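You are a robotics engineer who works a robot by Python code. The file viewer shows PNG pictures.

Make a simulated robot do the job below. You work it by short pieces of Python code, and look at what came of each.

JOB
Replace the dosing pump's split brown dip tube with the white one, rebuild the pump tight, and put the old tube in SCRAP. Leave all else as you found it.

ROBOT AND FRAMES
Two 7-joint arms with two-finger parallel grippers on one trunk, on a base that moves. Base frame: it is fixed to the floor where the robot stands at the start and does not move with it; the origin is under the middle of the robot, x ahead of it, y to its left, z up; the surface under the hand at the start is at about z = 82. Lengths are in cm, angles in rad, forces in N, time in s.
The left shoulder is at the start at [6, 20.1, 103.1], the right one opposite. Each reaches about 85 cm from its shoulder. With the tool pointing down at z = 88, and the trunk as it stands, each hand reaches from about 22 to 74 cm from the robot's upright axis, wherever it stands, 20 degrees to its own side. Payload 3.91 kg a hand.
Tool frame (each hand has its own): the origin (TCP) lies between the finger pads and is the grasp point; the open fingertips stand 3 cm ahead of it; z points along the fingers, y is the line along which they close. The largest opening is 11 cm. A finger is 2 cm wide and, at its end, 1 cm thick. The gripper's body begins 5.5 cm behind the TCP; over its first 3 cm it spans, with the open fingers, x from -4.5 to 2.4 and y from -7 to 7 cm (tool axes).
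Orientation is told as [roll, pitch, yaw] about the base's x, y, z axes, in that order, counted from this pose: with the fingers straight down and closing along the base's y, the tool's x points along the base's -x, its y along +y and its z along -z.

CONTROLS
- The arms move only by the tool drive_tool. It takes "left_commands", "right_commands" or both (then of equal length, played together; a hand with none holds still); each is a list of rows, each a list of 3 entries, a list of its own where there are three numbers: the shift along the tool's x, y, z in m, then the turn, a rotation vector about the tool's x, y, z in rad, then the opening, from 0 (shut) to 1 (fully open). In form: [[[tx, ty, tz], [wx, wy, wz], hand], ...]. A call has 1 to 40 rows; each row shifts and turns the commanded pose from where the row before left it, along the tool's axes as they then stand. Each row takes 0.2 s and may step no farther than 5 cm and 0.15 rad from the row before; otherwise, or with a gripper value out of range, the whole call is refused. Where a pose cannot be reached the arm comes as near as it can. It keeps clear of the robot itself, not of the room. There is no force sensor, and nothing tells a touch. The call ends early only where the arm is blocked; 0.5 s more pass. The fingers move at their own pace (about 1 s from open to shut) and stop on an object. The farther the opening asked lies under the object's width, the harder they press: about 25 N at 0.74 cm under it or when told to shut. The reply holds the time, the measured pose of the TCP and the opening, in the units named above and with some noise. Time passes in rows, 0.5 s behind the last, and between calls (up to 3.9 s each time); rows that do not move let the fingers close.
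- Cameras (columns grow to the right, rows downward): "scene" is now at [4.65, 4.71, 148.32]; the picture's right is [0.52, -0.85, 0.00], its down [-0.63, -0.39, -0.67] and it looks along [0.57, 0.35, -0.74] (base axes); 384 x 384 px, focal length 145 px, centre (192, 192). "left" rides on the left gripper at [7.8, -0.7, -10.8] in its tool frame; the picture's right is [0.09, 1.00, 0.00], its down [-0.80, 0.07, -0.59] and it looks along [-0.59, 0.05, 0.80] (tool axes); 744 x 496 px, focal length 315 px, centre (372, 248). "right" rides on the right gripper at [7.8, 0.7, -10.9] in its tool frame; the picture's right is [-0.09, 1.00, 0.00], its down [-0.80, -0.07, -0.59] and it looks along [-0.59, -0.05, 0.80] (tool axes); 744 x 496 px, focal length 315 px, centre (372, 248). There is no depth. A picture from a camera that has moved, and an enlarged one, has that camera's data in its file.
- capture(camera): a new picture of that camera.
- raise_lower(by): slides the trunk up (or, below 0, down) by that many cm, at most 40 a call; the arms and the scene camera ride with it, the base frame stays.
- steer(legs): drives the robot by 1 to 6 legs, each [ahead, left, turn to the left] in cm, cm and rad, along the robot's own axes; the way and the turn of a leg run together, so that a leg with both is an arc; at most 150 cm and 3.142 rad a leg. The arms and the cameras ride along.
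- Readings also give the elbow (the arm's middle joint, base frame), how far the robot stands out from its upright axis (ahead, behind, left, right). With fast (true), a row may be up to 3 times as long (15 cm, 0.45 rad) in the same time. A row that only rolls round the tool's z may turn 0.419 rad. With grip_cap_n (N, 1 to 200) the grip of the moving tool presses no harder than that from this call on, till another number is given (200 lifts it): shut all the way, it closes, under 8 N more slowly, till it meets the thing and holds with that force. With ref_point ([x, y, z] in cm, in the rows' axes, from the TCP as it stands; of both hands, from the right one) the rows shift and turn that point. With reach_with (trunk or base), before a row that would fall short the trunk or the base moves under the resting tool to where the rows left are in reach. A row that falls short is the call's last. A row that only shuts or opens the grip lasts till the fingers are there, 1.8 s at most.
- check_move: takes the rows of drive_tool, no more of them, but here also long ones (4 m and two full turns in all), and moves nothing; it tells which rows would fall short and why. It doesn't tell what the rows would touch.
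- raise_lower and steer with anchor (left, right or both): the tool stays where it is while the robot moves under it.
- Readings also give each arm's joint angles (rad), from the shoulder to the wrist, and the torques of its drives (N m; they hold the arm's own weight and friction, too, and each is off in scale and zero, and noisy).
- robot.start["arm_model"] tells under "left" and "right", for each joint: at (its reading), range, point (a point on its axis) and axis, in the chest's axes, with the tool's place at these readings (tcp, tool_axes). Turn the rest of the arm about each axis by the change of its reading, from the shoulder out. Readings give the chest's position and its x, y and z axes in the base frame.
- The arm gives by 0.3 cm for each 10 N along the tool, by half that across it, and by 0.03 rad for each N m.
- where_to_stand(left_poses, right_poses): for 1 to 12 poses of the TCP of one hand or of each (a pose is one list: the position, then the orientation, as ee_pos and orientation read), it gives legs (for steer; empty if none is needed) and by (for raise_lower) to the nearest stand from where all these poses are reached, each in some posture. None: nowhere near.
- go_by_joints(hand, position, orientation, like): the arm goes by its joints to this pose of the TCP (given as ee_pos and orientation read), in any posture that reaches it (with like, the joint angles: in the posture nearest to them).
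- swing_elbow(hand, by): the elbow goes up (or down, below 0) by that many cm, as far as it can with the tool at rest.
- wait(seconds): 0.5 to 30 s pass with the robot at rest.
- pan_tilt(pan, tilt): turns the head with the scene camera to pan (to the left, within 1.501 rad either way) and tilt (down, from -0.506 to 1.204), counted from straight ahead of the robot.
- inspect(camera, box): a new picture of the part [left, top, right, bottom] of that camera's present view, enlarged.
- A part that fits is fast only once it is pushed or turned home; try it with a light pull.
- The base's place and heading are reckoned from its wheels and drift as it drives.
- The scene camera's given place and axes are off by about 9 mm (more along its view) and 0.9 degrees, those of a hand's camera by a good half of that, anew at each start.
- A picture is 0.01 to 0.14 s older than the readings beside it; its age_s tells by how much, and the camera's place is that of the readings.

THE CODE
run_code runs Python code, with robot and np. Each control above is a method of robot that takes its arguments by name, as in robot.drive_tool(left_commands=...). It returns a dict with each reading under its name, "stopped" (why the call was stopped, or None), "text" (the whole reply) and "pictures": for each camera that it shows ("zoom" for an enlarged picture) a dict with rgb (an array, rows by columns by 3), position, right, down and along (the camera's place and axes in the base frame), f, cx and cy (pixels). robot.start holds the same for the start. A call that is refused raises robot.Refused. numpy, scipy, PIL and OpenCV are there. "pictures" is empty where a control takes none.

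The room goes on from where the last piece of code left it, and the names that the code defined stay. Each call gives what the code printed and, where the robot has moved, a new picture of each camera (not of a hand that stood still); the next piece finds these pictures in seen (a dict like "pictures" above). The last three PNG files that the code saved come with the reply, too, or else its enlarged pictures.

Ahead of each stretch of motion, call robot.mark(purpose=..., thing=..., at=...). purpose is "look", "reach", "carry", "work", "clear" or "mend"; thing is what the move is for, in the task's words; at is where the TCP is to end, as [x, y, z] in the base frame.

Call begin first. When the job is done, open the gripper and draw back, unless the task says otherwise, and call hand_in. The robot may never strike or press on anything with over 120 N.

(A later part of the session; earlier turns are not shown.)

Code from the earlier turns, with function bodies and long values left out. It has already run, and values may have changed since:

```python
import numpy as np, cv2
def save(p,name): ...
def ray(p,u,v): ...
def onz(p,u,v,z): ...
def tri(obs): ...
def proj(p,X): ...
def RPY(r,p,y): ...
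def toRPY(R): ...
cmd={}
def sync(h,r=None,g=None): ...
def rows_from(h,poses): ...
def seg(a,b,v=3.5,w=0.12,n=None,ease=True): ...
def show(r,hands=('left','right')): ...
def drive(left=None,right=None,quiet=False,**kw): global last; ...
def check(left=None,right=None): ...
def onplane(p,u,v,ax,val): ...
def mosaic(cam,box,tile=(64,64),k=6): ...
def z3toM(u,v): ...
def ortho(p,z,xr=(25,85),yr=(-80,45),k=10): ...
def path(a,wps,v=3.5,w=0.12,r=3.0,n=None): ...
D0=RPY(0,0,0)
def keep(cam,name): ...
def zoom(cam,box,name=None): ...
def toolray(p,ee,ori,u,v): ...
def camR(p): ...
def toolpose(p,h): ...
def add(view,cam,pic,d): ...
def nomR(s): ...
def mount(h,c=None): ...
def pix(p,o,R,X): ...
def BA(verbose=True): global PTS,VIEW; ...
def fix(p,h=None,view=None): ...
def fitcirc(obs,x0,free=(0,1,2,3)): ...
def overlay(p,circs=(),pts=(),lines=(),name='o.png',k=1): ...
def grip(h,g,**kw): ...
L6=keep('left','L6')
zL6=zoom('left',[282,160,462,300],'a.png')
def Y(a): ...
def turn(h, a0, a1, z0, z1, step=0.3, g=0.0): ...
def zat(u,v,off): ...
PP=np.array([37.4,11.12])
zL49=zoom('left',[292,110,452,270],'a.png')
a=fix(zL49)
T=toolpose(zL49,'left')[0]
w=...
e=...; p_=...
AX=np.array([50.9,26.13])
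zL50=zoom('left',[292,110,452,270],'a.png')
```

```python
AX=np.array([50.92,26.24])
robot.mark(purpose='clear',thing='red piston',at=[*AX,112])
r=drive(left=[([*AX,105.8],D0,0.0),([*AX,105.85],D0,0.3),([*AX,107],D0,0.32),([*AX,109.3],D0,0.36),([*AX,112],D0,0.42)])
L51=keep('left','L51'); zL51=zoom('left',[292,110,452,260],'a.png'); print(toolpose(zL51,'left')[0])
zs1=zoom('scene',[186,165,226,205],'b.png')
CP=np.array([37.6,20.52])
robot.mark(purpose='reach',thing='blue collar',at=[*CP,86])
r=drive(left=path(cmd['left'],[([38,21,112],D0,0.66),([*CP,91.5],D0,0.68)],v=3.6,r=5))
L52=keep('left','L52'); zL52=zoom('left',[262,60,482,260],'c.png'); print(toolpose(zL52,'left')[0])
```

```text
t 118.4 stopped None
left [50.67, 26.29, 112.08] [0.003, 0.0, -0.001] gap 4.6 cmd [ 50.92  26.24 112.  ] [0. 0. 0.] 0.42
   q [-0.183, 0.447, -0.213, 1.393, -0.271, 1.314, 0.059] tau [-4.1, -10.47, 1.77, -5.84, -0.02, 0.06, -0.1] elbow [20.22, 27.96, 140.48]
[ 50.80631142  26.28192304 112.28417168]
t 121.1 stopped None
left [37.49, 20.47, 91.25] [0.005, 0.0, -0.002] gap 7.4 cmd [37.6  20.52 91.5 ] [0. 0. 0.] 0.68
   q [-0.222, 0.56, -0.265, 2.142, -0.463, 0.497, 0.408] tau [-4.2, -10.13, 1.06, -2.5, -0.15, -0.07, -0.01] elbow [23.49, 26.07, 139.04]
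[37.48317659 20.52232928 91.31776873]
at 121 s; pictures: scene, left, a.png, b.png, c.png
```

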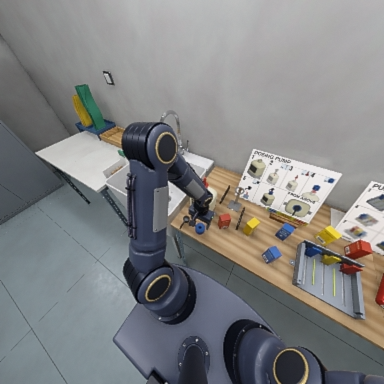

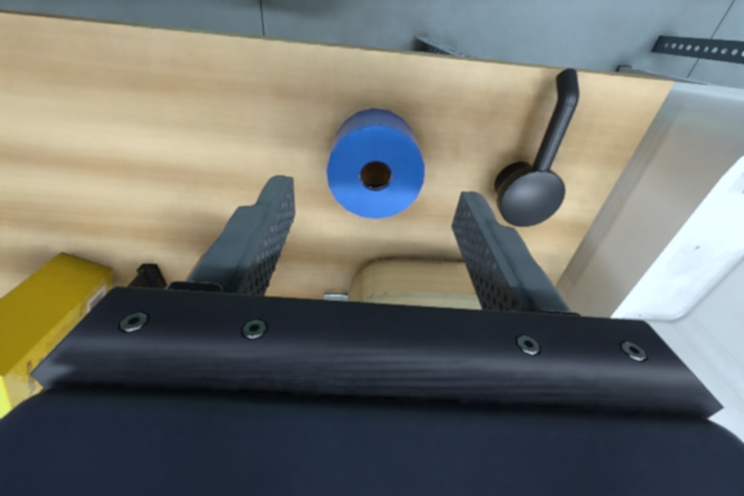

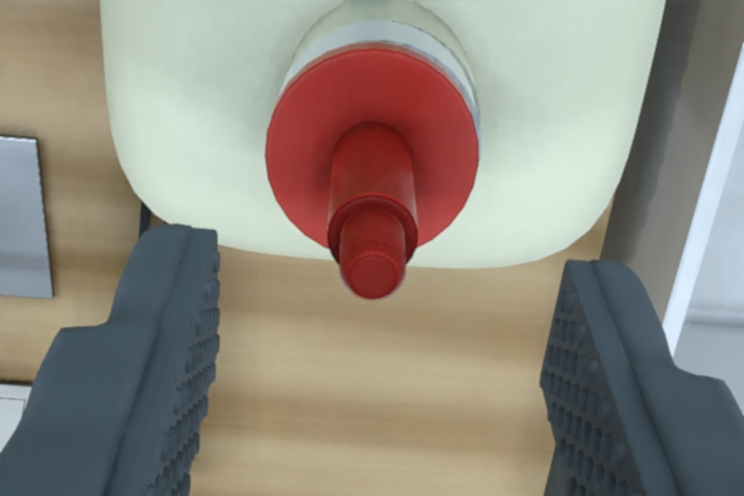

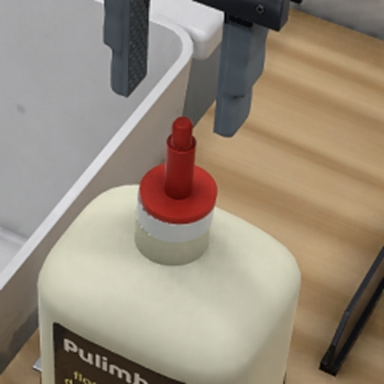

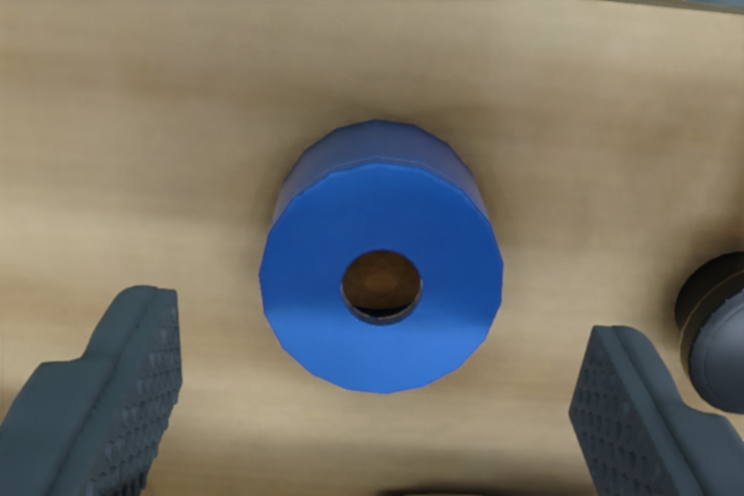

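```python
a=fix(zL51);T=toolpose(zL51,'left')[0]
print('piston',fitcirc([(a,[(265,152),(296,78),(372,47),(446,80),(478,155),(446,228),(298,226)])],[50.9,26.2,102.7,2.06],free=(0,1,2)), 'top',onz(a,372,274,107.75).round(2),'neck',fitcirc([(a,[(292,62),(322,20),(436,18),(468,60)])],[50.9,26.2,99.0,2.06],free=(0,1)))
print('white low',fitcirc([(a,[(303,50),(340,26),(380,20),(425,32),(460,65)])],[50.9,26.2,100.85,2.06],free=(0,1)))
a=fix(zL52);T=toolpose(zL52,'left')[0]
c,e=fitcirc([(a,[(340,285),(381,249),(423,285),(381,324)])],[37.5,20.5,85.42,.89],free=(0,1,3));print('collar',c,e,c[:3]-T)
r=drive(left=path(cmd['left'],[([*CP,86.0],D0,0.64)],v=2.2)+[([*CP,86.0],D0,0.0)])
L53=keep('left','L53'); zL53=zoom('left',[262,110,482,300],'a.png'); print(toolpose(zL53,'left')[0])
```

```text
piston (array([ 51.07,  26.13, 102.82,   2.06]), np.float64(0.03)) top [ 51.09  26.12 107.75] neck (array([51.06, 26.33, 99.  ,  2.06]), np.float64(0.02))
white low (array([ 51.04,  26.21, 100.85,   2.06]), np.float64(0.02))
collar [37.42 20.55 85.42  0.89] 0.02 [-0.06317659  0.02767072 -5.89776873]
t 123.6 stopped None
left [37.45, 20.52, 86.13] [0.002, 0.001, 0.001] gap 5.12 cmd [37.6  20.52 86.  ] [0. 0. 0.] 0.0
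   q [-0.194, 0.731, -0.3, 2.128, -0.489, 0.328, 0.435] tau [-3.97, -10.32, 1.05, -1.62, -0.11, -0.09, -0.03] elbow [28.12, 24.57, 136.54]
[37.42277645 20.40953376 86.11357868]
at 124 s; pictures: scene, left, a.png
```

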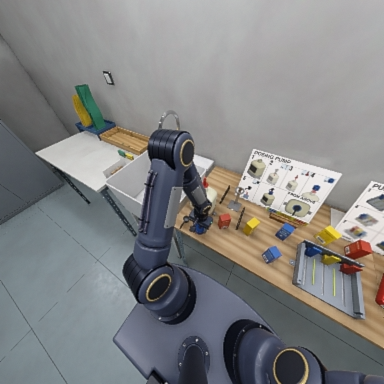

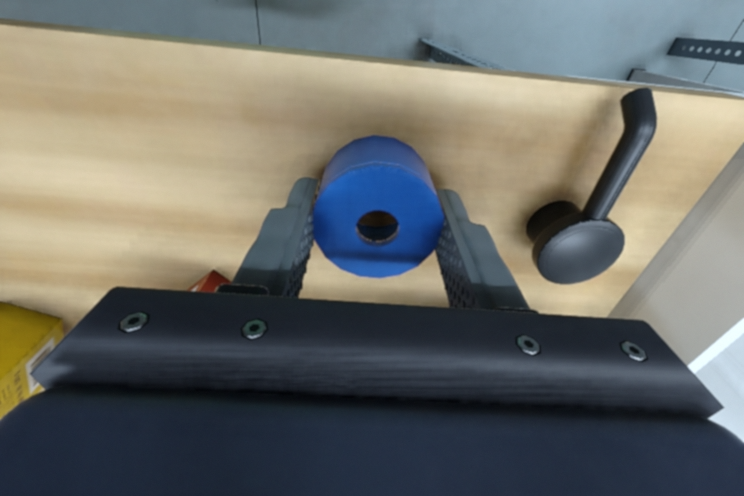

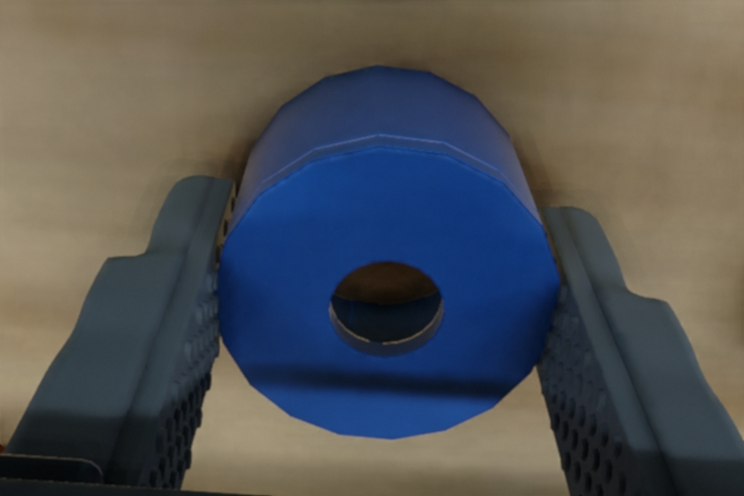

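```python
AX=np.array([51.03,26.15])
robot.mark(purpose='carry',thing='blue collar',at=[*AX,104.8])
P=path(cmd['left'],[([*CP,96],D0,0),([38.5,21,113],Y(1.3),0),([*AX,114],Y(2.7),0),([*AX,112.6],Y(3.0),0)],v=3.8,w=0.145,r=4)
print(len(P)); c=check(left=P)
if 'every row' in c['text']:
    r=drive(left=P)
    L54=keep('left','L54'); zL54=zoom('left',[262,110,482,300],'a.png'); print(toolpose(zL54,'left')[0])
    zs1=zoom('scene',[182,155,230,203],'b.png')
```

```text
30
every row is in reach
t 130.0 stopped None
left [50.97, 25.99, 112.6] [-0.002, 0.0, 3.001] gap 5.1 cmd [ 51.03  26.15 112.6 ] [0. 0. 3.] 0.0
   q [-0.475, 0.517, -0.661, 1.37, -0.042, 1.306, 2.897] tau [-4.05, -9.63, 0.5, -6.21, -0.16, 0.0, -0.05] elbow [20.59, 23.31, 141.38]
[ 50.94223514  26.12776815 112.5649107 ]
at 130 s; pictures: scene, left, a.png, b.png
```

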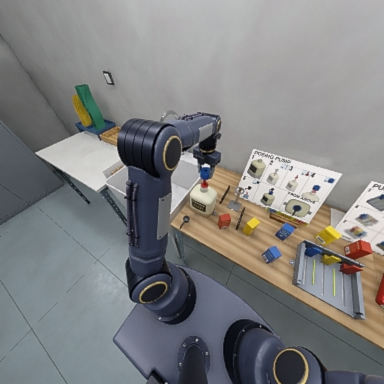

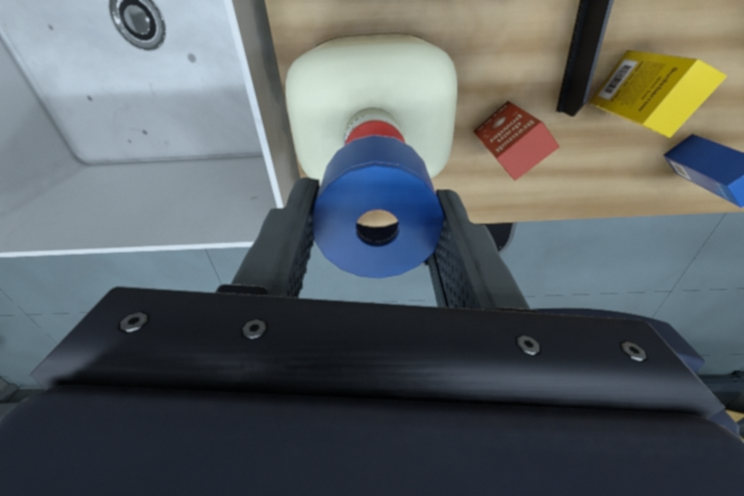

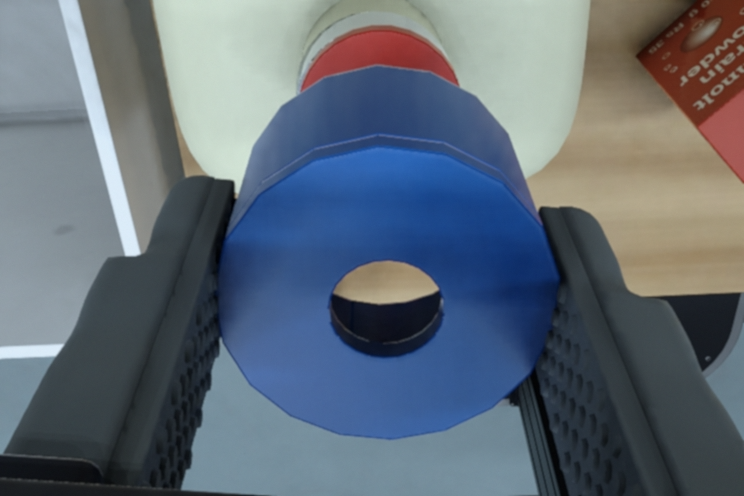

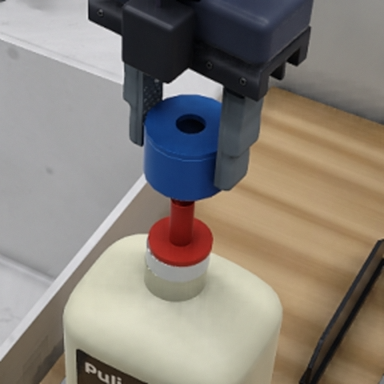

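```python
zz=zoom('left',[322,90,432,160],'a.png')
a=fix(zL54);T=toolpose(zL54,'left')[0]
c,e=fitcirc([(a,[(329,308),(386,260),(444,308),(386,357)])],[51,26.1,T[2]-0.69,.89],free=(0,1,3));print('hole',c,e,c[:3]-T)
p_,e=fitcirc([(a,[(302,85),(318,56),(345,36),(380,29),(415,36),(440,54),(457,82)])],[51,26.1,102.75,2.06],free=(0,1));print('piston',p_,e,c[:2]-p_[:2])
overlay(fix(zz),[tuple(p_),(50.9,26.24,100.85,2.06)],name='a.png')
```

```text
hole [ 50.96  26.1  111.87   0.91] 0.0 [ 0.01776486 -0.02776815 -0.6949107 ]
piston [ 50.81  26.17 102.75   2.06] 0.02 [ 0.15 -0.07]
at 130 s; pictures: a.png
```

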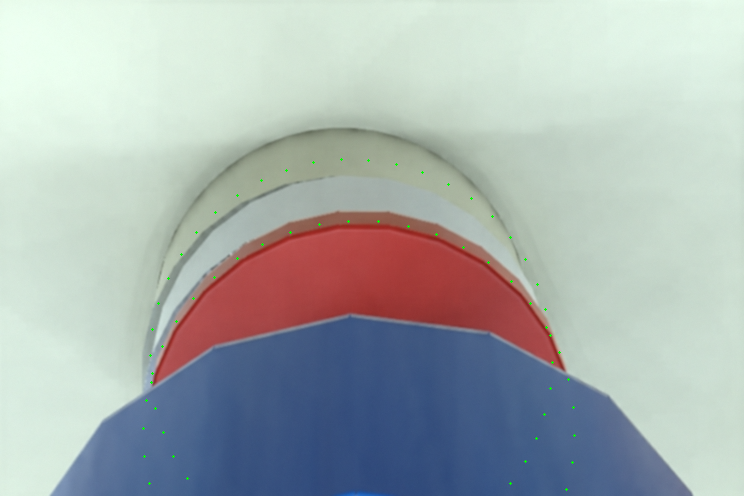

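```python
AX=np.array([51.0,26.22])
r=drive(left=path(cmd['left'],[([*AX,108.0],Y(3.0),0)],v=1.5))
L55=keep('left','L55'); zL55=zoom('left',[322,170,432,270],'a.png'); print(toolpose(zL55,'left')[0])
zs1=zoom('scene',[182,155,230,203],'b.png')
```

```text
t 131.2 stopped None
left [51.0, 26.06, 107.81] [-0.002, 0.0, 3.0] gap 5.1 cmd [ 51.    26.22 108.  ] [0. 0. 3.] 0.0
   q [-0.442, 0.56, -0.654, 1.461, -0.019, 1.171, 2.88] tau [-4.29, -10.16, 0.7, -6.01, 0.0, -0.14, -0.03] elbow [22.32, 22.86, 140.52]
[ 50.96650847  26.00568749 108.08624747]
at 131 s; pictures: scene, left, a.png, b.png
```

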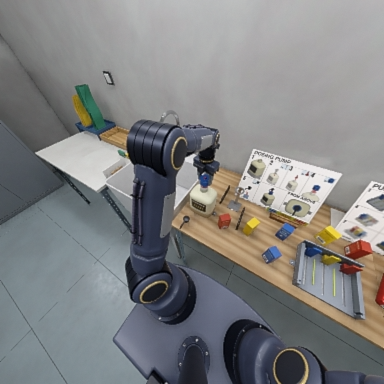

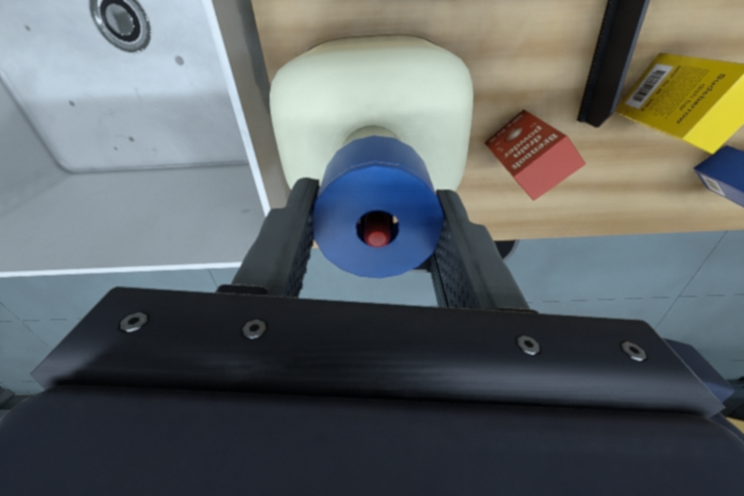

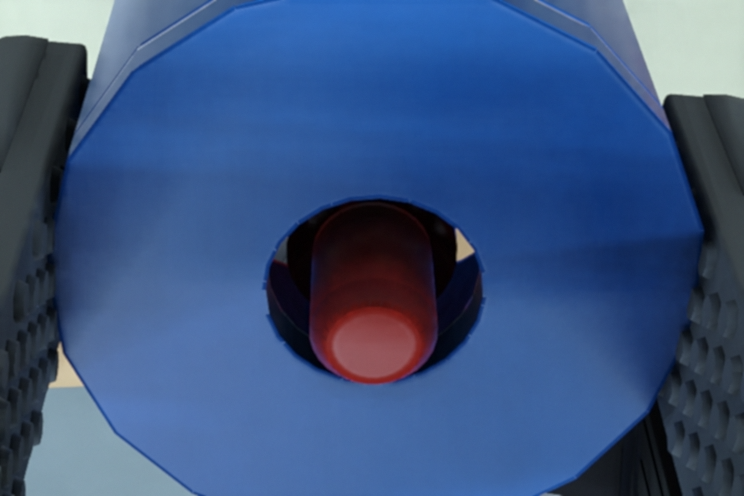

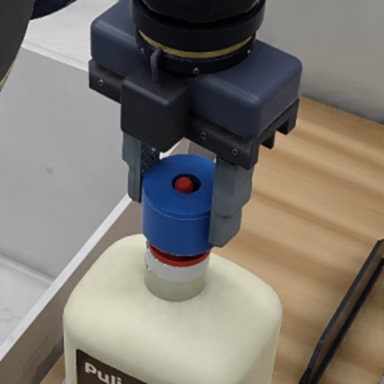

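```python
P=[([50.9,26.24,107.6],Y(3.0),0),([50.9,26.24,107.1],Y(3.0),0),([50.9,26.27,106.5],Y(3.0),0),([50.9,26.35,105.9],Y(3.0),0),([50.9,26.4,105.3],Y(3.0),0),([50.9,26.4,104.9],Y(3.0),0),([50.9,26.4,104.6],Y(3.0),0)]
r=drive(left=P)
L56=keep('left','L56'); zL56=zoom('left',[262,150,482,300],'a.png'); print(toolpose(zL56,'left')[0])
zs1=zoom('scene',[182,160,230,208],'b.png')
```

```text
t 132.8 stopped None
left [50.9, 26.28, 104.98] [-0.002, 0.002, 2.999] gap 5.02 cmd [ 50.9  26.4 104.6] [0. 0. 3.] 0
   q [-0.414, 0.593, -0.648, 1.511, -0.003, 1.084, 2.861] tau [-3.51, -8.92, -0.33, -3.49, -0.43, 0.53, -0.05] elbow [23.26, 22.54, 139.67]
[ 50.8767045   26.26617652 104.89886001]
at 133 s; pictures: scene, left, a.png, b.png
```

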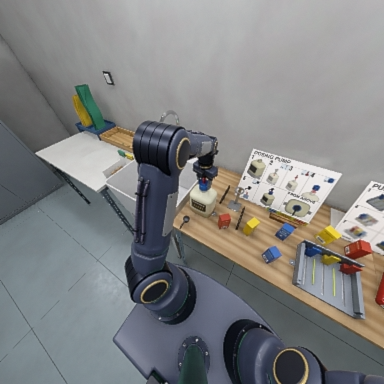

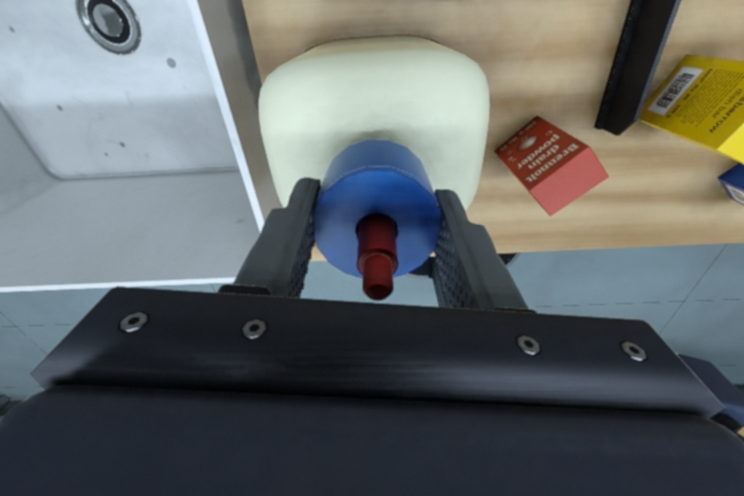

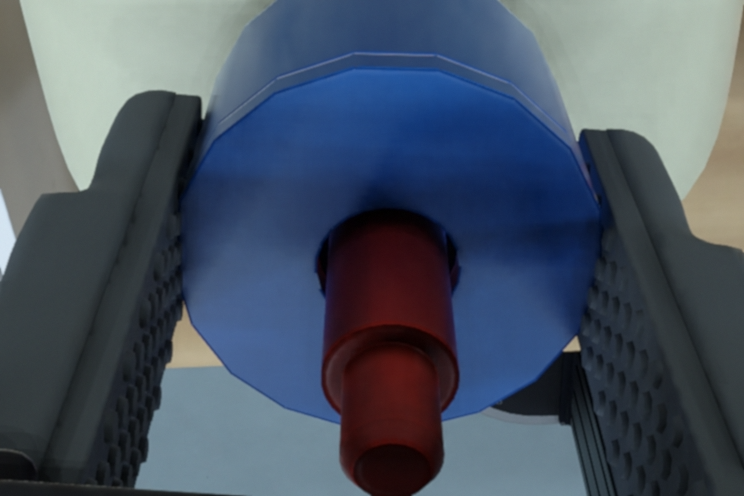

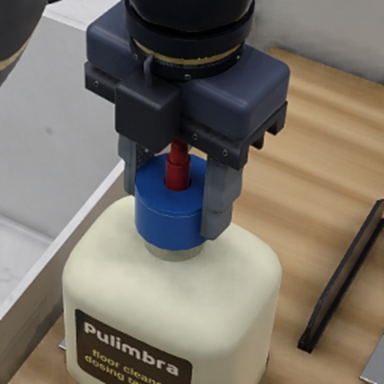

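```python
def screw(a0,a1,z0,z1,step=0.3,g=0.0):
    n=int(np.ceil(1.2*abs(a1-a0)/step));out=[]
    for i in range(1,n+1):
        s=i/n;s=0.6*s+0.4*(3*s*s-2*s**3);out.append(([*AX,z0+(z1-z0)*s],Y(a0+(a1-a0)*s),g))
    return out
AX=np.array([50.95,26.33])
robot.mark(purpose='work',thing='blue collar',at=[*AX,103.85])
r=drive(left=screw(3.0,0.3,104.65,104.5),fast=True)
L57=keep('left','L57'); zL57=zoom('left',[262,150,482,300],'a.png'); print(toolpose(zL57,'left')[0])
zs1=zoom('scene',[182,160,230,208],'b.png')
```

```text
t 135.3 stopped None
left [50.79, 26.42, 104.69] [-0.001, 0.002, 0.304] gap 5.02 cmd [ 50.95  26.33 104.5 ] [0.  0.  0.3] 0.0
   q [-0.03, 0.52, -0.075, 1.51, -0.346, 1.124, 0.421] tau [-3.48, -9.4, 1.85, -4.77, -0.3, -0.6, -0.08] elbow [22.74, 29.3, 138.97]
[ 50.85914053  26.41943467 104.70838131]
at 135 s; pictures: scene, left, a.png, b.png
```

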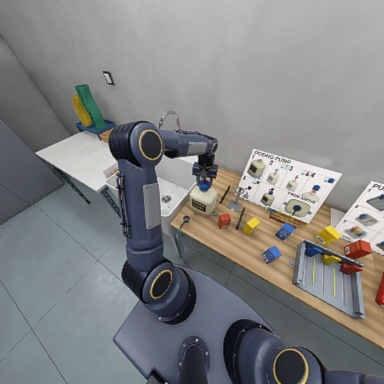

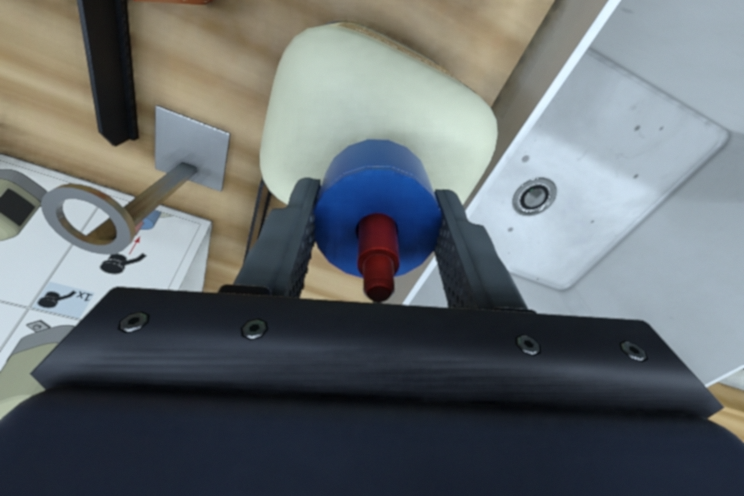

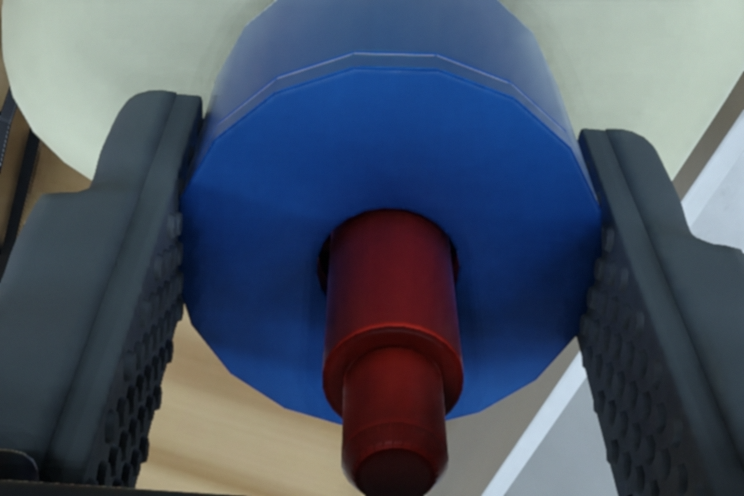

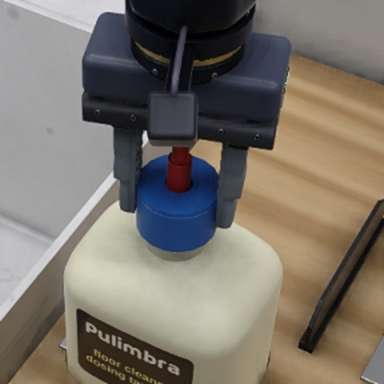

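```python
AX=np.array([50.97,26.3])
r=drive(left=screw(0.3,-2.8,104.5,104.3),fast=True)
L58=keep('left','L58'); zL58=zoom('left',[262,150,482,300],'a.png'); print(toolpose(zL58,'left')[0])
zc_=np.mean([r['left_ee_pos'][2],toolpose(zL58,'left')[0][2]]); print(zc_)
def windback(a0,a1,z):
    return [([*AX,z],Y(a0),0.0),([*AX,z],Y(a0),0.66)]+turn('left',a0,a1,z,z,0.4,g=0.66)+[([*AX,z],Y(a1),0.66),([*AX,z],Y(a1),0.0)]
if r['stopped'] is None and zc_<104.65:
    r=drive(left=windback(-2.8,2.785,104.4))
    L59=keep('left','L59'); zL59=zoom('left',[262,150,482,300],'b.png'); print(toolpose(zL59,'left')[0])
    if r['stopped'] is None:
        r=drive(left=screw(2.785,-2.8,104.3,103.88),fast=True)
        L60=keep('left','L60'); zL60=zoom('left',[262,150,482,300],'c.png'); print(toolpose(zL60,'left')[0])
```

```text
t 138.2 stopped None
left [50.9, 26.21, 104.52] [-0.004, 0.002, -2.801] gap 5.02 cmd [ 50.97  26.3  104.3 ] [ 0.   0.  -2.8] 0.0
   q [0.38, 0.574, 0.529, 1.515, -0.674, 1.232, -2.45] tau [-4.06, -10.92, 3.36, -3.34, 0.12, -0.28, -0.07] elbow [23.01, 36.13, 135.74]
[ 50.72452575  26.26984763 104.62657697]
104.57328848674871
t 143.6 stopped None
left [51.02, 26.28, 104.45] [0.001, -0.001, 2.788] gap 5.05 cmd [ 50.97  26.3  104.4 ] [0.    0.    2.785] 0.0
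   q [-0.393, 0.595, -0.62, 1.515, -0.016, 1.077, 2.662] tau [-4.82, -10.14, 1.12, -4.44, 0.09, 0.2, -0.05] elbow [23.38, 22.7, 140.14]
[ 50.86126501  26.30446996 104.53355065]
t 148.6 stopped None
left [51.01, 26.32, 104.1] [0.001, -0.002, -2.798] gap 5.05 cmd [ 50.97  26.3  103.88] [ 0.   0.  -2.8] 0.0
   q [0.377, 0.576, 0.517, 1.517, -0.665, 1.223, -2.457] tau [-4.01, -11.66, 3.74, -3.77, 0.07, 0.1, -0.05] elbow [23.27, 36.04, 135.37]
[ 50.88504792  26.33175746 104.10319709]
at 149 s; pictures: scene, left, a.png, b.png, c.png
```

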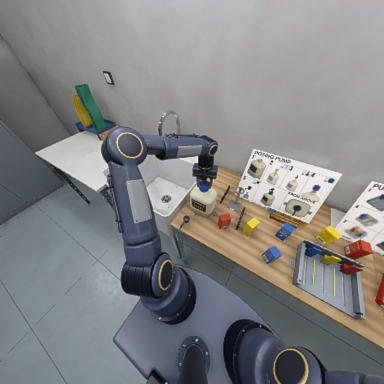

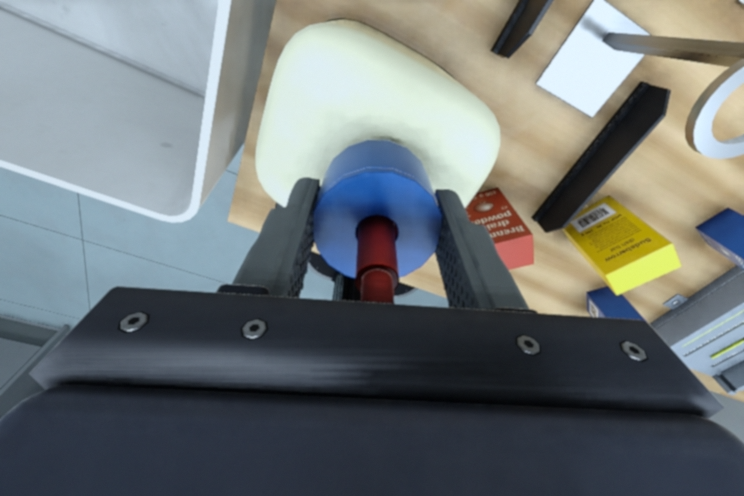

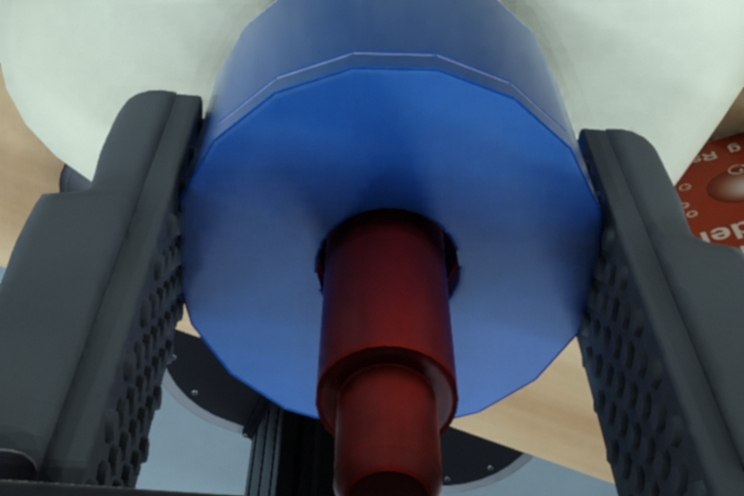

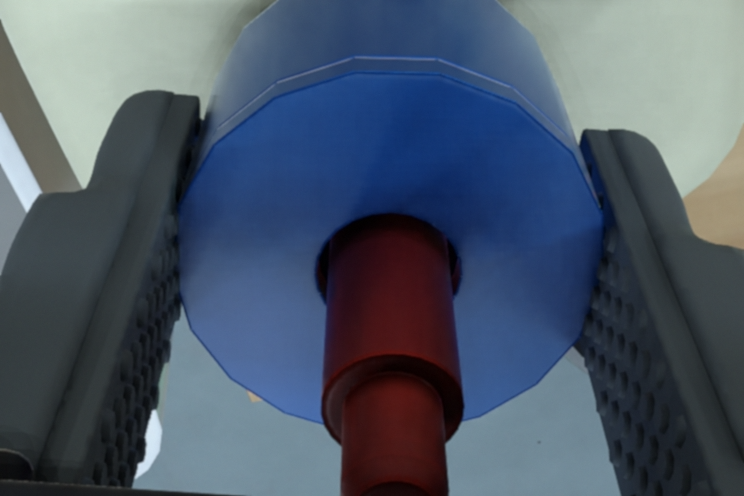

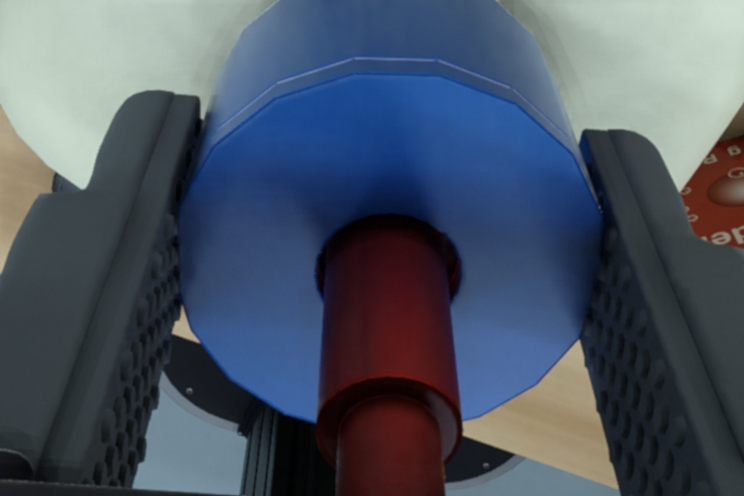

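```python
r=drive(left=windback(-2.8,2.785,104.05))
L61=keep('left','L61'); zL61=zoom('left',[262,150,482,300],'a.png'); print(toolpose(zL61,'left')[0])
if r['stopped'] is None:
    r=drive(left=screw(2.785,-1.1,103.95,103.68),fast=True)
    L62=keep('left','L62'); zL62=zoom('left',[262,150,482,300],'b.png'); print(toolpose(zL62,'left')[0])
    zs1=zoom('scene',[182,160,230,208],'c.png')
```

```text
t 153.7 stopped None
left [50.97, 26.31, 104.1] [0.0, -0.001, 2.789] gap 5.14 cmd [ 50.97  26.3  104.05] [0.    0.    2.785] 0.0
   q [-0.386, 0.597, -0.613, 1.522, -0.021, 1.065, 2.667] tau [-4.92, -11.38, 0.89, -5.32, 0.17, 0.22, -0.09] elbow [23.66, 22.84, 139.92]
[ 50.83919088  26.258523   104.08196522]
t 157.3 stopped None
left [50.89, 26.3, 103.78] [0.001, -0.002, -1.103] gap 5.13 cmd [ 50.97  26.3  103.68] [ 0.   0.  -1.1] 0.0
   q [0.183, 0.539, 0.223, 1.525, -0.511, 1.141, -0.864] tau [-3.94, -11.8, 3.08, -4.25, -0.18, -0.5, -0.11] elbow [23.22, 33.39, 137.18]
[ 50.97514149  26.18804344 103.8035266 ]
at 157 s; pictures: scene, left, a.png, b.png, c.png
```

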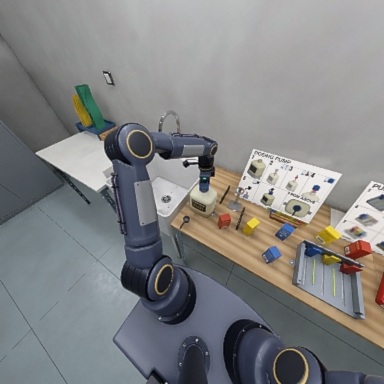

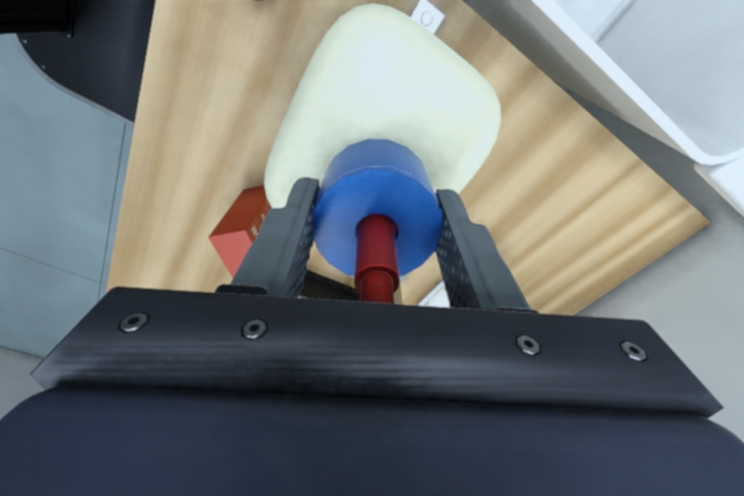

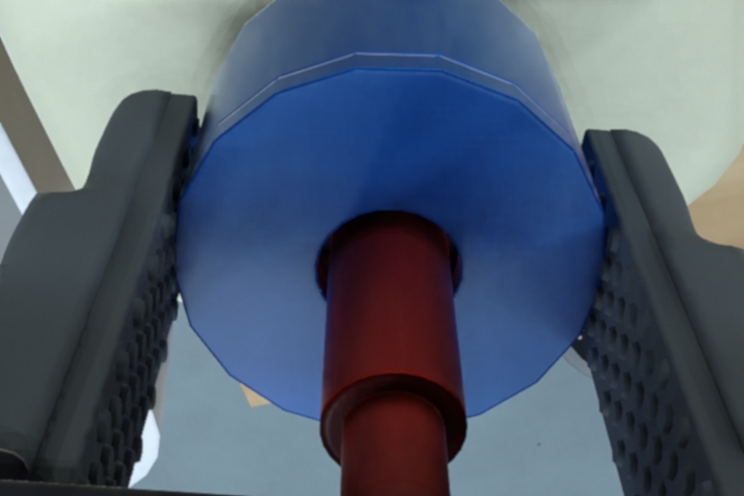

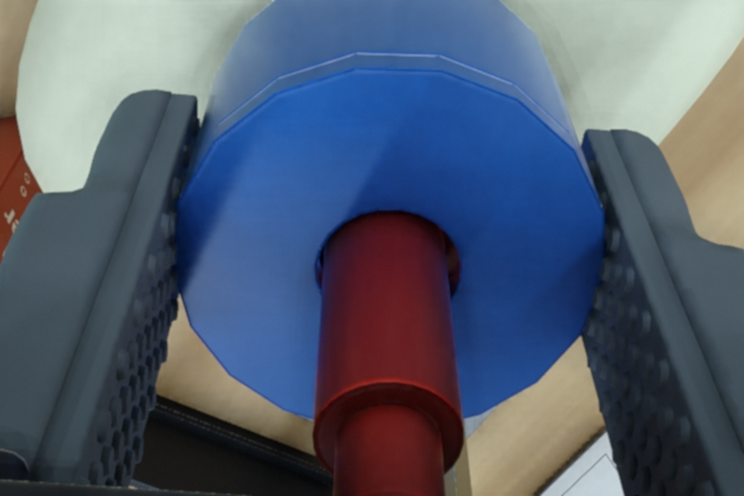

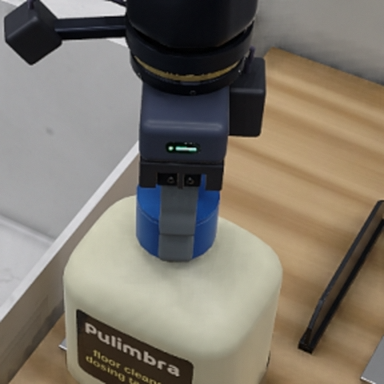

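```python
a=-1.1
for i in range(8):
    a-=0.2 if i==0 else 0.14
    r=drive(left=[([*AX,103.68],Y(a),0.0)],quiet=True)
    print(round(a,2),r['left_orientation'],r['left_ee_pos'],r['left_finger_gap'],r['left_joint torques'],r['stopped'])
    if r['stopped'] or r['left_joint torques'][6]<-0.25 or r['left_orientation'][2]-a>0.02: break
L63=keep('left','L63'); zL63=zoom('left',[262,150,482,300],'a.png')
```

```text
-1.3 [0.001, -0.002, -1.294] [50.88, 26.3, 103.76] 5.13 [-3.53, -11.71, 2.53, -3.44, -0.26, 0.66, -0.19] None
-1.44 [0.002, -0.003, -1.429] [50.88, 26.3, 103.75] 5.13 [-3.33, -11.88, 2.8, -3.22, -0.31, 0.53, -0.3] None
at 158 s; pictures: scene, left, a.png
```

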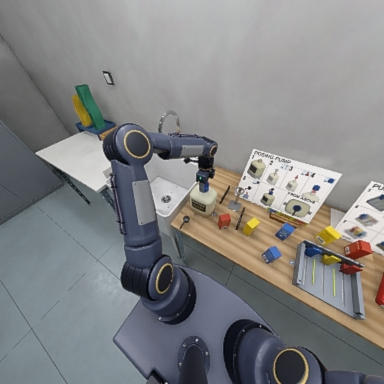

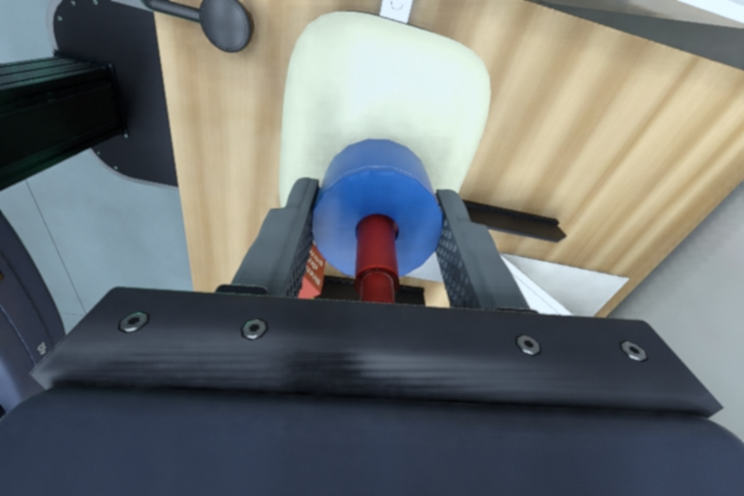

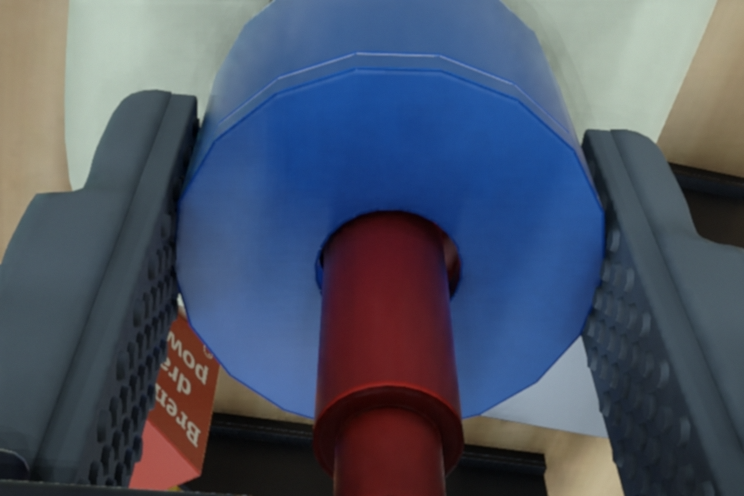

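```python
for i in range(5):
    a-=0.06
    r=drive(left=[([*AX,103.68],Y(a),0.0)],quiet=True)
    print(round(a,2),r['left_orientation'],r['left_ee_pos'],r['left_finger_gap'],r['left_joint torques'],r['stopped'])
    if r['stopped'] or r['left_joint torques'][6]<-0.62 or r['left_orientation'][2]-a>0.03: break
L64=keep('left','L64'); zL64=zoom('left',[262,150,482,300],'a.png')
```

```text
-1.5 [0.004, -0.001, -1.494] [50.88, 26.3, 103.75] 5.13 [-3.33, -11.48, 2.75, -3.44, -0.36, 0.63, -0.32] None
-1.56 [0.001, -0.004, -1.55] [50.88, 26.3, 103.75] 5.13 [-4.01, -11.43, 2.99, -4.61, -0.42, -0.14, -0.37] None
-1.62 [0.0, -0.003, -1.59] [50.9, 26.25, 103.76] 5.23 [-4.09, -11.57, 3.36, -4.64, -1.0, -0.29, -0.95] None
at 160 s; pictures: scene, left, a.png
```

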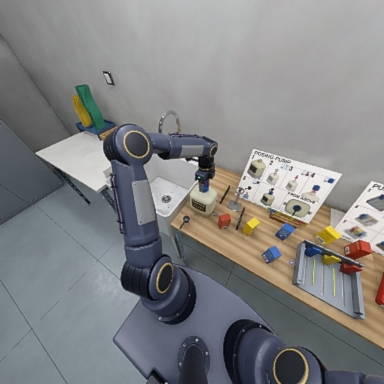

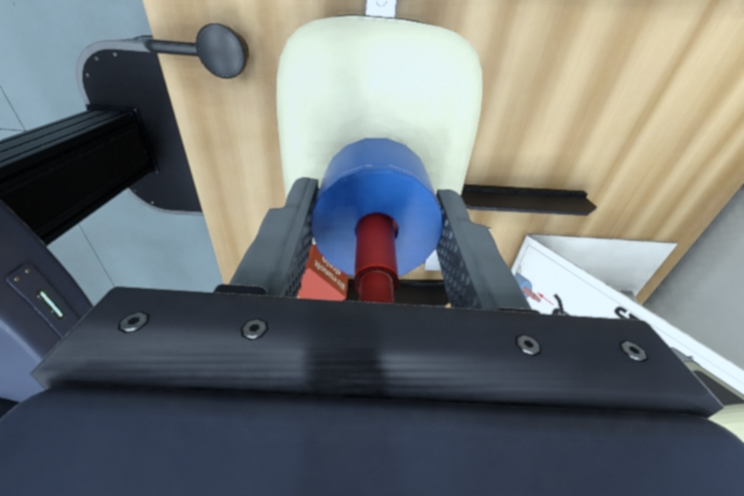

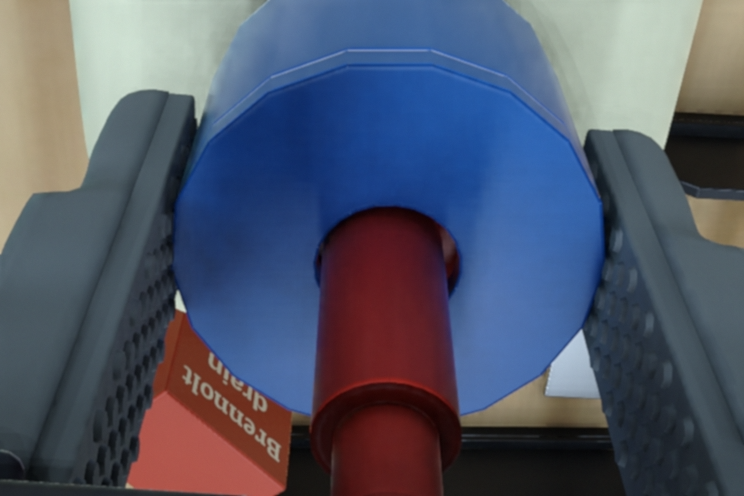

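```python
robot.mark(purpose='clear',thing='blue collar',at=[*AX,112])
r=drive(left=[([*AX,103.68],Y(a),0.66),([*AX,104.8],Y(a),0.66),([*AX,107],Y(a),0.66),([*AX,109.7],Y(a+.05),0.66),([*AX,112],Y(a+.17),0.64)])
L65=keep('left','L65'); zL65=zoom('left',[282,100,462,260],'a.png'); print(toolpose(zL65,'left')[0])
zs1=zoom('scene',[182,160,230,208],'b.png')
HP=np.array([38.25,30.0])
robot.mark(purpose='reach',thing='pump head',at=[*HP,85.85])
r=drive(left=path(cmd['left'],[([38.8,29.8,112.5],Y(-0.7),0.56),([*HP,97],D0,0.52),([*HP,91],D0,0.52)],v=3.8,w=0.145,r=4))
L66=keep('left','L66'); zL66=zoom('left',[282,30,462,250],'c.png'); print(toolpose(zL66,'left')[0])
```

```text
t 162.1 stopped None
left [51.03, 26.21, 112.16] [0.002, 0.001, -1.447] gap 6.97 cmd [ 50.97  26.3  112.  ] [ 0.    0.   -1.45] 0.64
   q [0.178, 0.463, 0.316, 1.388, -0.497, 1.374, -1.222] tau [-4.8, -12.13, 2.91, -5.27, -0.17, -0.07, -0.03] elbow [20.93, 32.95, 138.48]
[ 50.96043774  26.05058491 112.05229197]
t 165.6 stopped None
left [38.21, 30.16, 91.03] [-0.003, 0.001, 0.002] gap 5.81 cmd [38.25 30.   91.  ] [0. 0. 0.] 0.52
   q [0.264, 0.492, -0.019, 2.056, -0.616, 0.585, 0.239] tau [-4.11, -11.16, 1.93, -2.55, -0.14, -0.08, -0.02] elbow [21.45, 34.15, 137.69]
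[38.30272762 30.07915276 91.10439482]
at 166 s; pictures: scene, left, a.png, b.png, c.png
```

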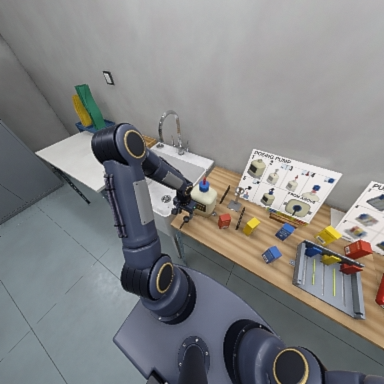

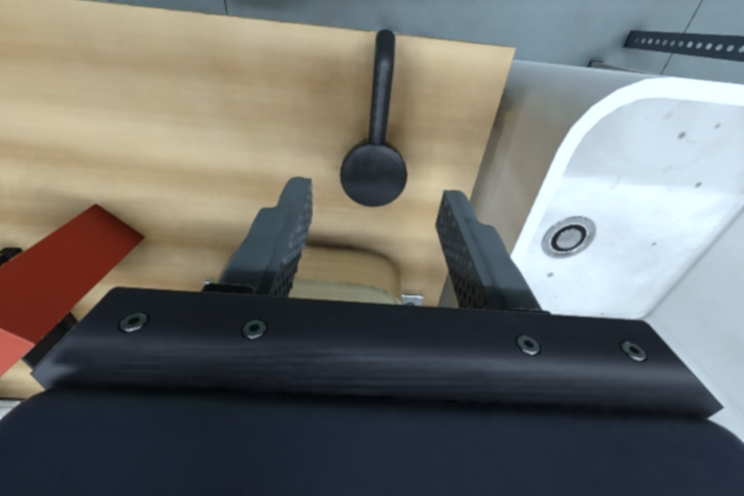

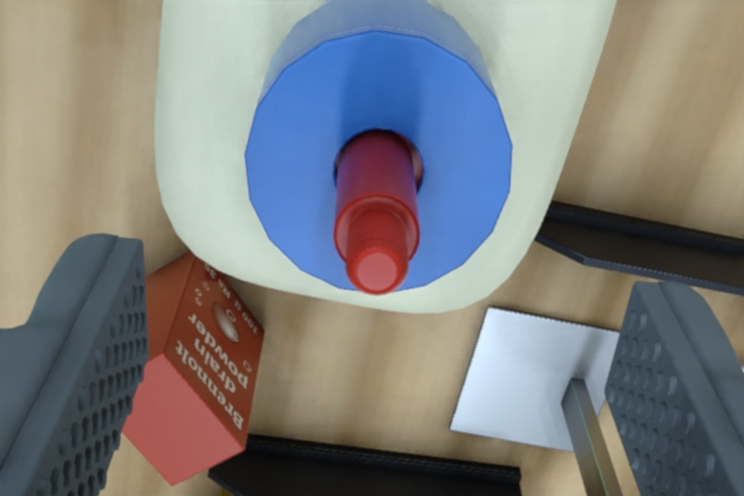

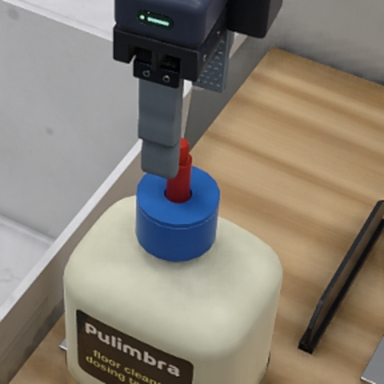

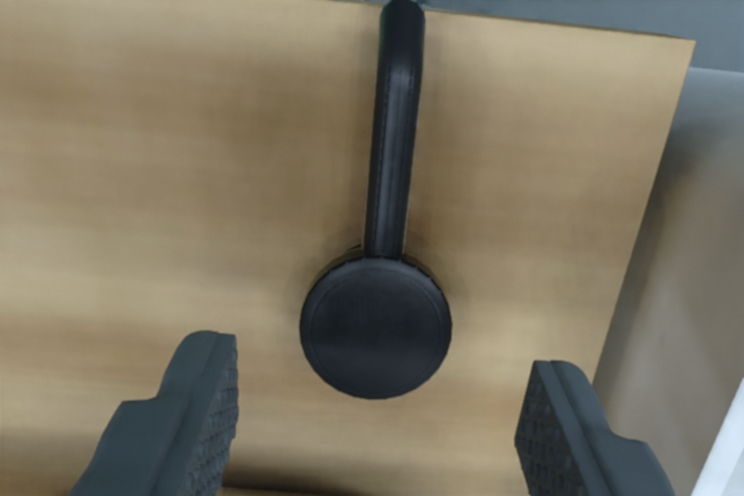

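```python
a_=fix(zL65)
print('collar',fitcirc([(a_,[(245,153),(256,109),(282,71),(325,41),(373,30),(424,37),(467,62),(497,98),(513,146),(510,193),(494,230),(463,265),(247,197),(266,237),(300,268)])],[50.9,26.2,103.1,2.72],free=(0,1,2)))
print('hole',fitcirc([(a_,[(334,168),(379,129),(424,168)])],[50.9,26.2,103.1,.9],free=(0,1)),'shoulder',fitcirc([(a_,[(333,234),(376,194),(420,234)])],[50.9,26.2,106.45,.75],free=(0,1)),'top',onz(a_,378,270,107.75))
a_=fix(zL66);T=toolpose(zL66,'left')[0]
c,e=fitcirc([(a_,[(299,328),(321,378),(375,399),(430,378),(453,328),(430,277),(321,277)])],[38.3,30,84.6,1.9],free=(0,1,3));print('head',c,e,c[:3]-T)
HP=np.array([38.36,29.9])
r=drive(left=path(cmd['left'],[([*HP,85.8],D0,0.48)],v=2.2)+[([*HP,85.8],D0,0.0)])
L67=keep('left','L67'); zL67=zoom('left',[282,160,462,300],'a.png'); print(toolpose(zL67,'left')[0])
```

```text
collar (array([ 50.9 ,  26.03, 102.91,   2.72]), np.float64(0.03))
hole (array([ 50.89,  26.08, 103.1 ,   0.9 ]), np.float64(0.01)) shoulder (array([ 50.8 ,  26.2 , 106.45,   0.75]), np.float64(0.0)) top [ 50.82522526  26.18971514 107.75      ]
head [38.56 29.98 84.6   1.92] 0.02 [ 0.25727238 -0.09915276 -6.50439482]
t 167.2 stopped None
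left [38.51, 29.76, 85.79] [0.003, 0.0, 0.003] gap 3.66 cmd [38.36 29.9  85.8 ] [0. 0. 0.] 0.0
   q [0.23, 0.649, -0.106, 2.046, -0.7, 0.428, 0.33] tau [-4.18, -11.38, 2.02, -2.31, -0.03, 0.0, -0.07] elbow [25.76, 33.86, 134.91]
[38.53462427 29.68766122 85.89918648]
at 167 s; pictures: scene, left, a.png
```

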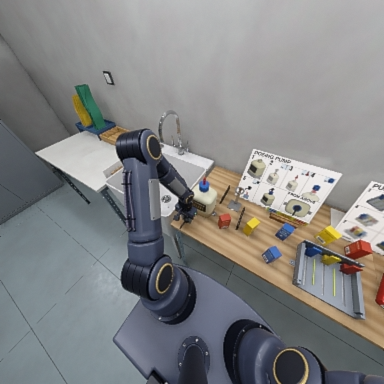

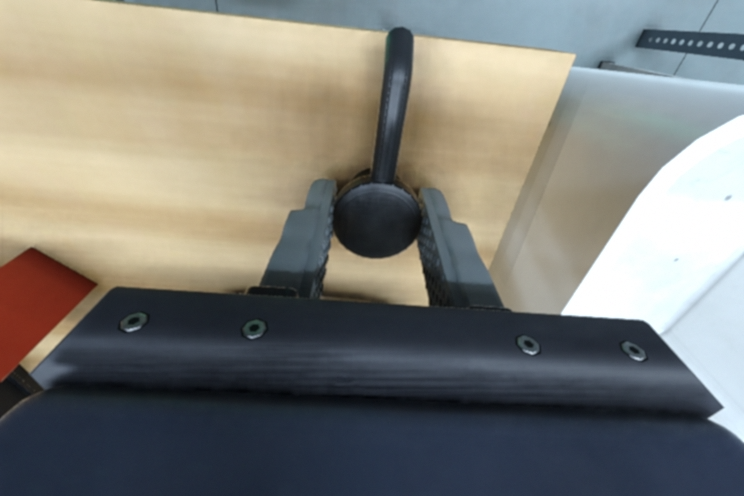

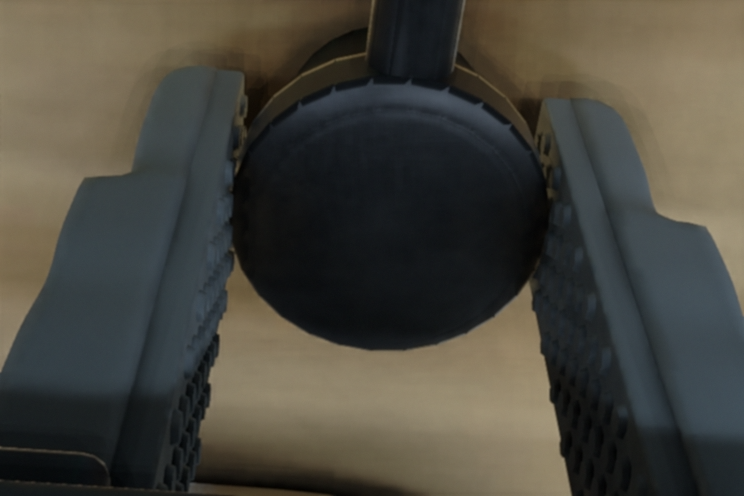

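```python
def intool(p,h='left'):
    m=mount(h);q=dict(p);F=np.diag([-1.,1,-1]);R=F@m[1];q.update(position=F@m[0],right=R[:,0],down=R[:,1],along=R[:,2]);return q
old,e=fitcirc([(intool(zL6),[(232,235),(262,318),(320,356),(385,368),(460,354),(512,315),(541,240),(400,109),(330,118),(470,127)])],[0,0,-1.2,1.9],free=(0,1,2));print('old',old,e)
new,e=fitcirc([(intool(zL67),[(232,215),(258,293),(320,338),(385,350),(460,336),(515,298),(548,215),(410,84),(335,89),(480,103)])],[0,0,-1.2,1.9],free=(0,1,2));print('new',new,e)
for p_,root,bend in ((L6,(380,188),(390,75)),(L67,(384,181),(398,62))):
    A=onz(intool(p_),*root,-1.5);B=onz(intool(p_),*bend,-1.7);print(A.round(2),B.round(2),np.arctan2(-(B-A)[1],-(B-A)[0]).round(3))
```

```text
old [ 0.46  0.02 -1.31  1.9 ] 0.02
new [ 0.09  0.02 -1.24  1.9 ] 0.03
[-1.47 -0.01 -1.5 ] [-5.49 -0.09 -1.7 ] 0.021
[-1.78  0.12 -1.5 ] [-5.89  0.12 -1.7 ] -0.001
at 167 s; pictures: none, as the robot has not moved
```

```python
AX=np.array([50.82,26.28]);DH=Y(0.02)
robot.mark(purpose='carry',thing='pump head',at=[*AX,110.2])
r=drive(left=path(cmd['left'],[([*HP,100],D0,0),([39.5,29.6,115],DH,0),([*AX,115],DH,0),([*AX,112.2],DH,0)],v=3.6,r=4))
L68=keep('left','L68'); zL68=zoom('left',[292,90,452,270],'a.png'); print(toolpose(zL68,'left')[0])
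zs1=zoom('scene',[184,158,228,202],'b.png')
```

```text
t 170.8 stopped None
left [50.59, 26.27, 112.14] [0.002, 0.004, 0.022] gap 3.66 cmd [ 50.82  26.28 112.2 ] [0.   0.   0.02] 0.0
   q [0.086, 0.445, 0.18, 1.393, -0.436, 1.361, 0.202] tau [-4.22, -12.27, 2.63, -5.46, -0.07, -0.07, -0.05] elbow [20.35, 31.82, 139.14]
[ 50.69066061  26.22973674 112.20416832]
at 171 s; pictures: scene, left, a.png, b.png
```

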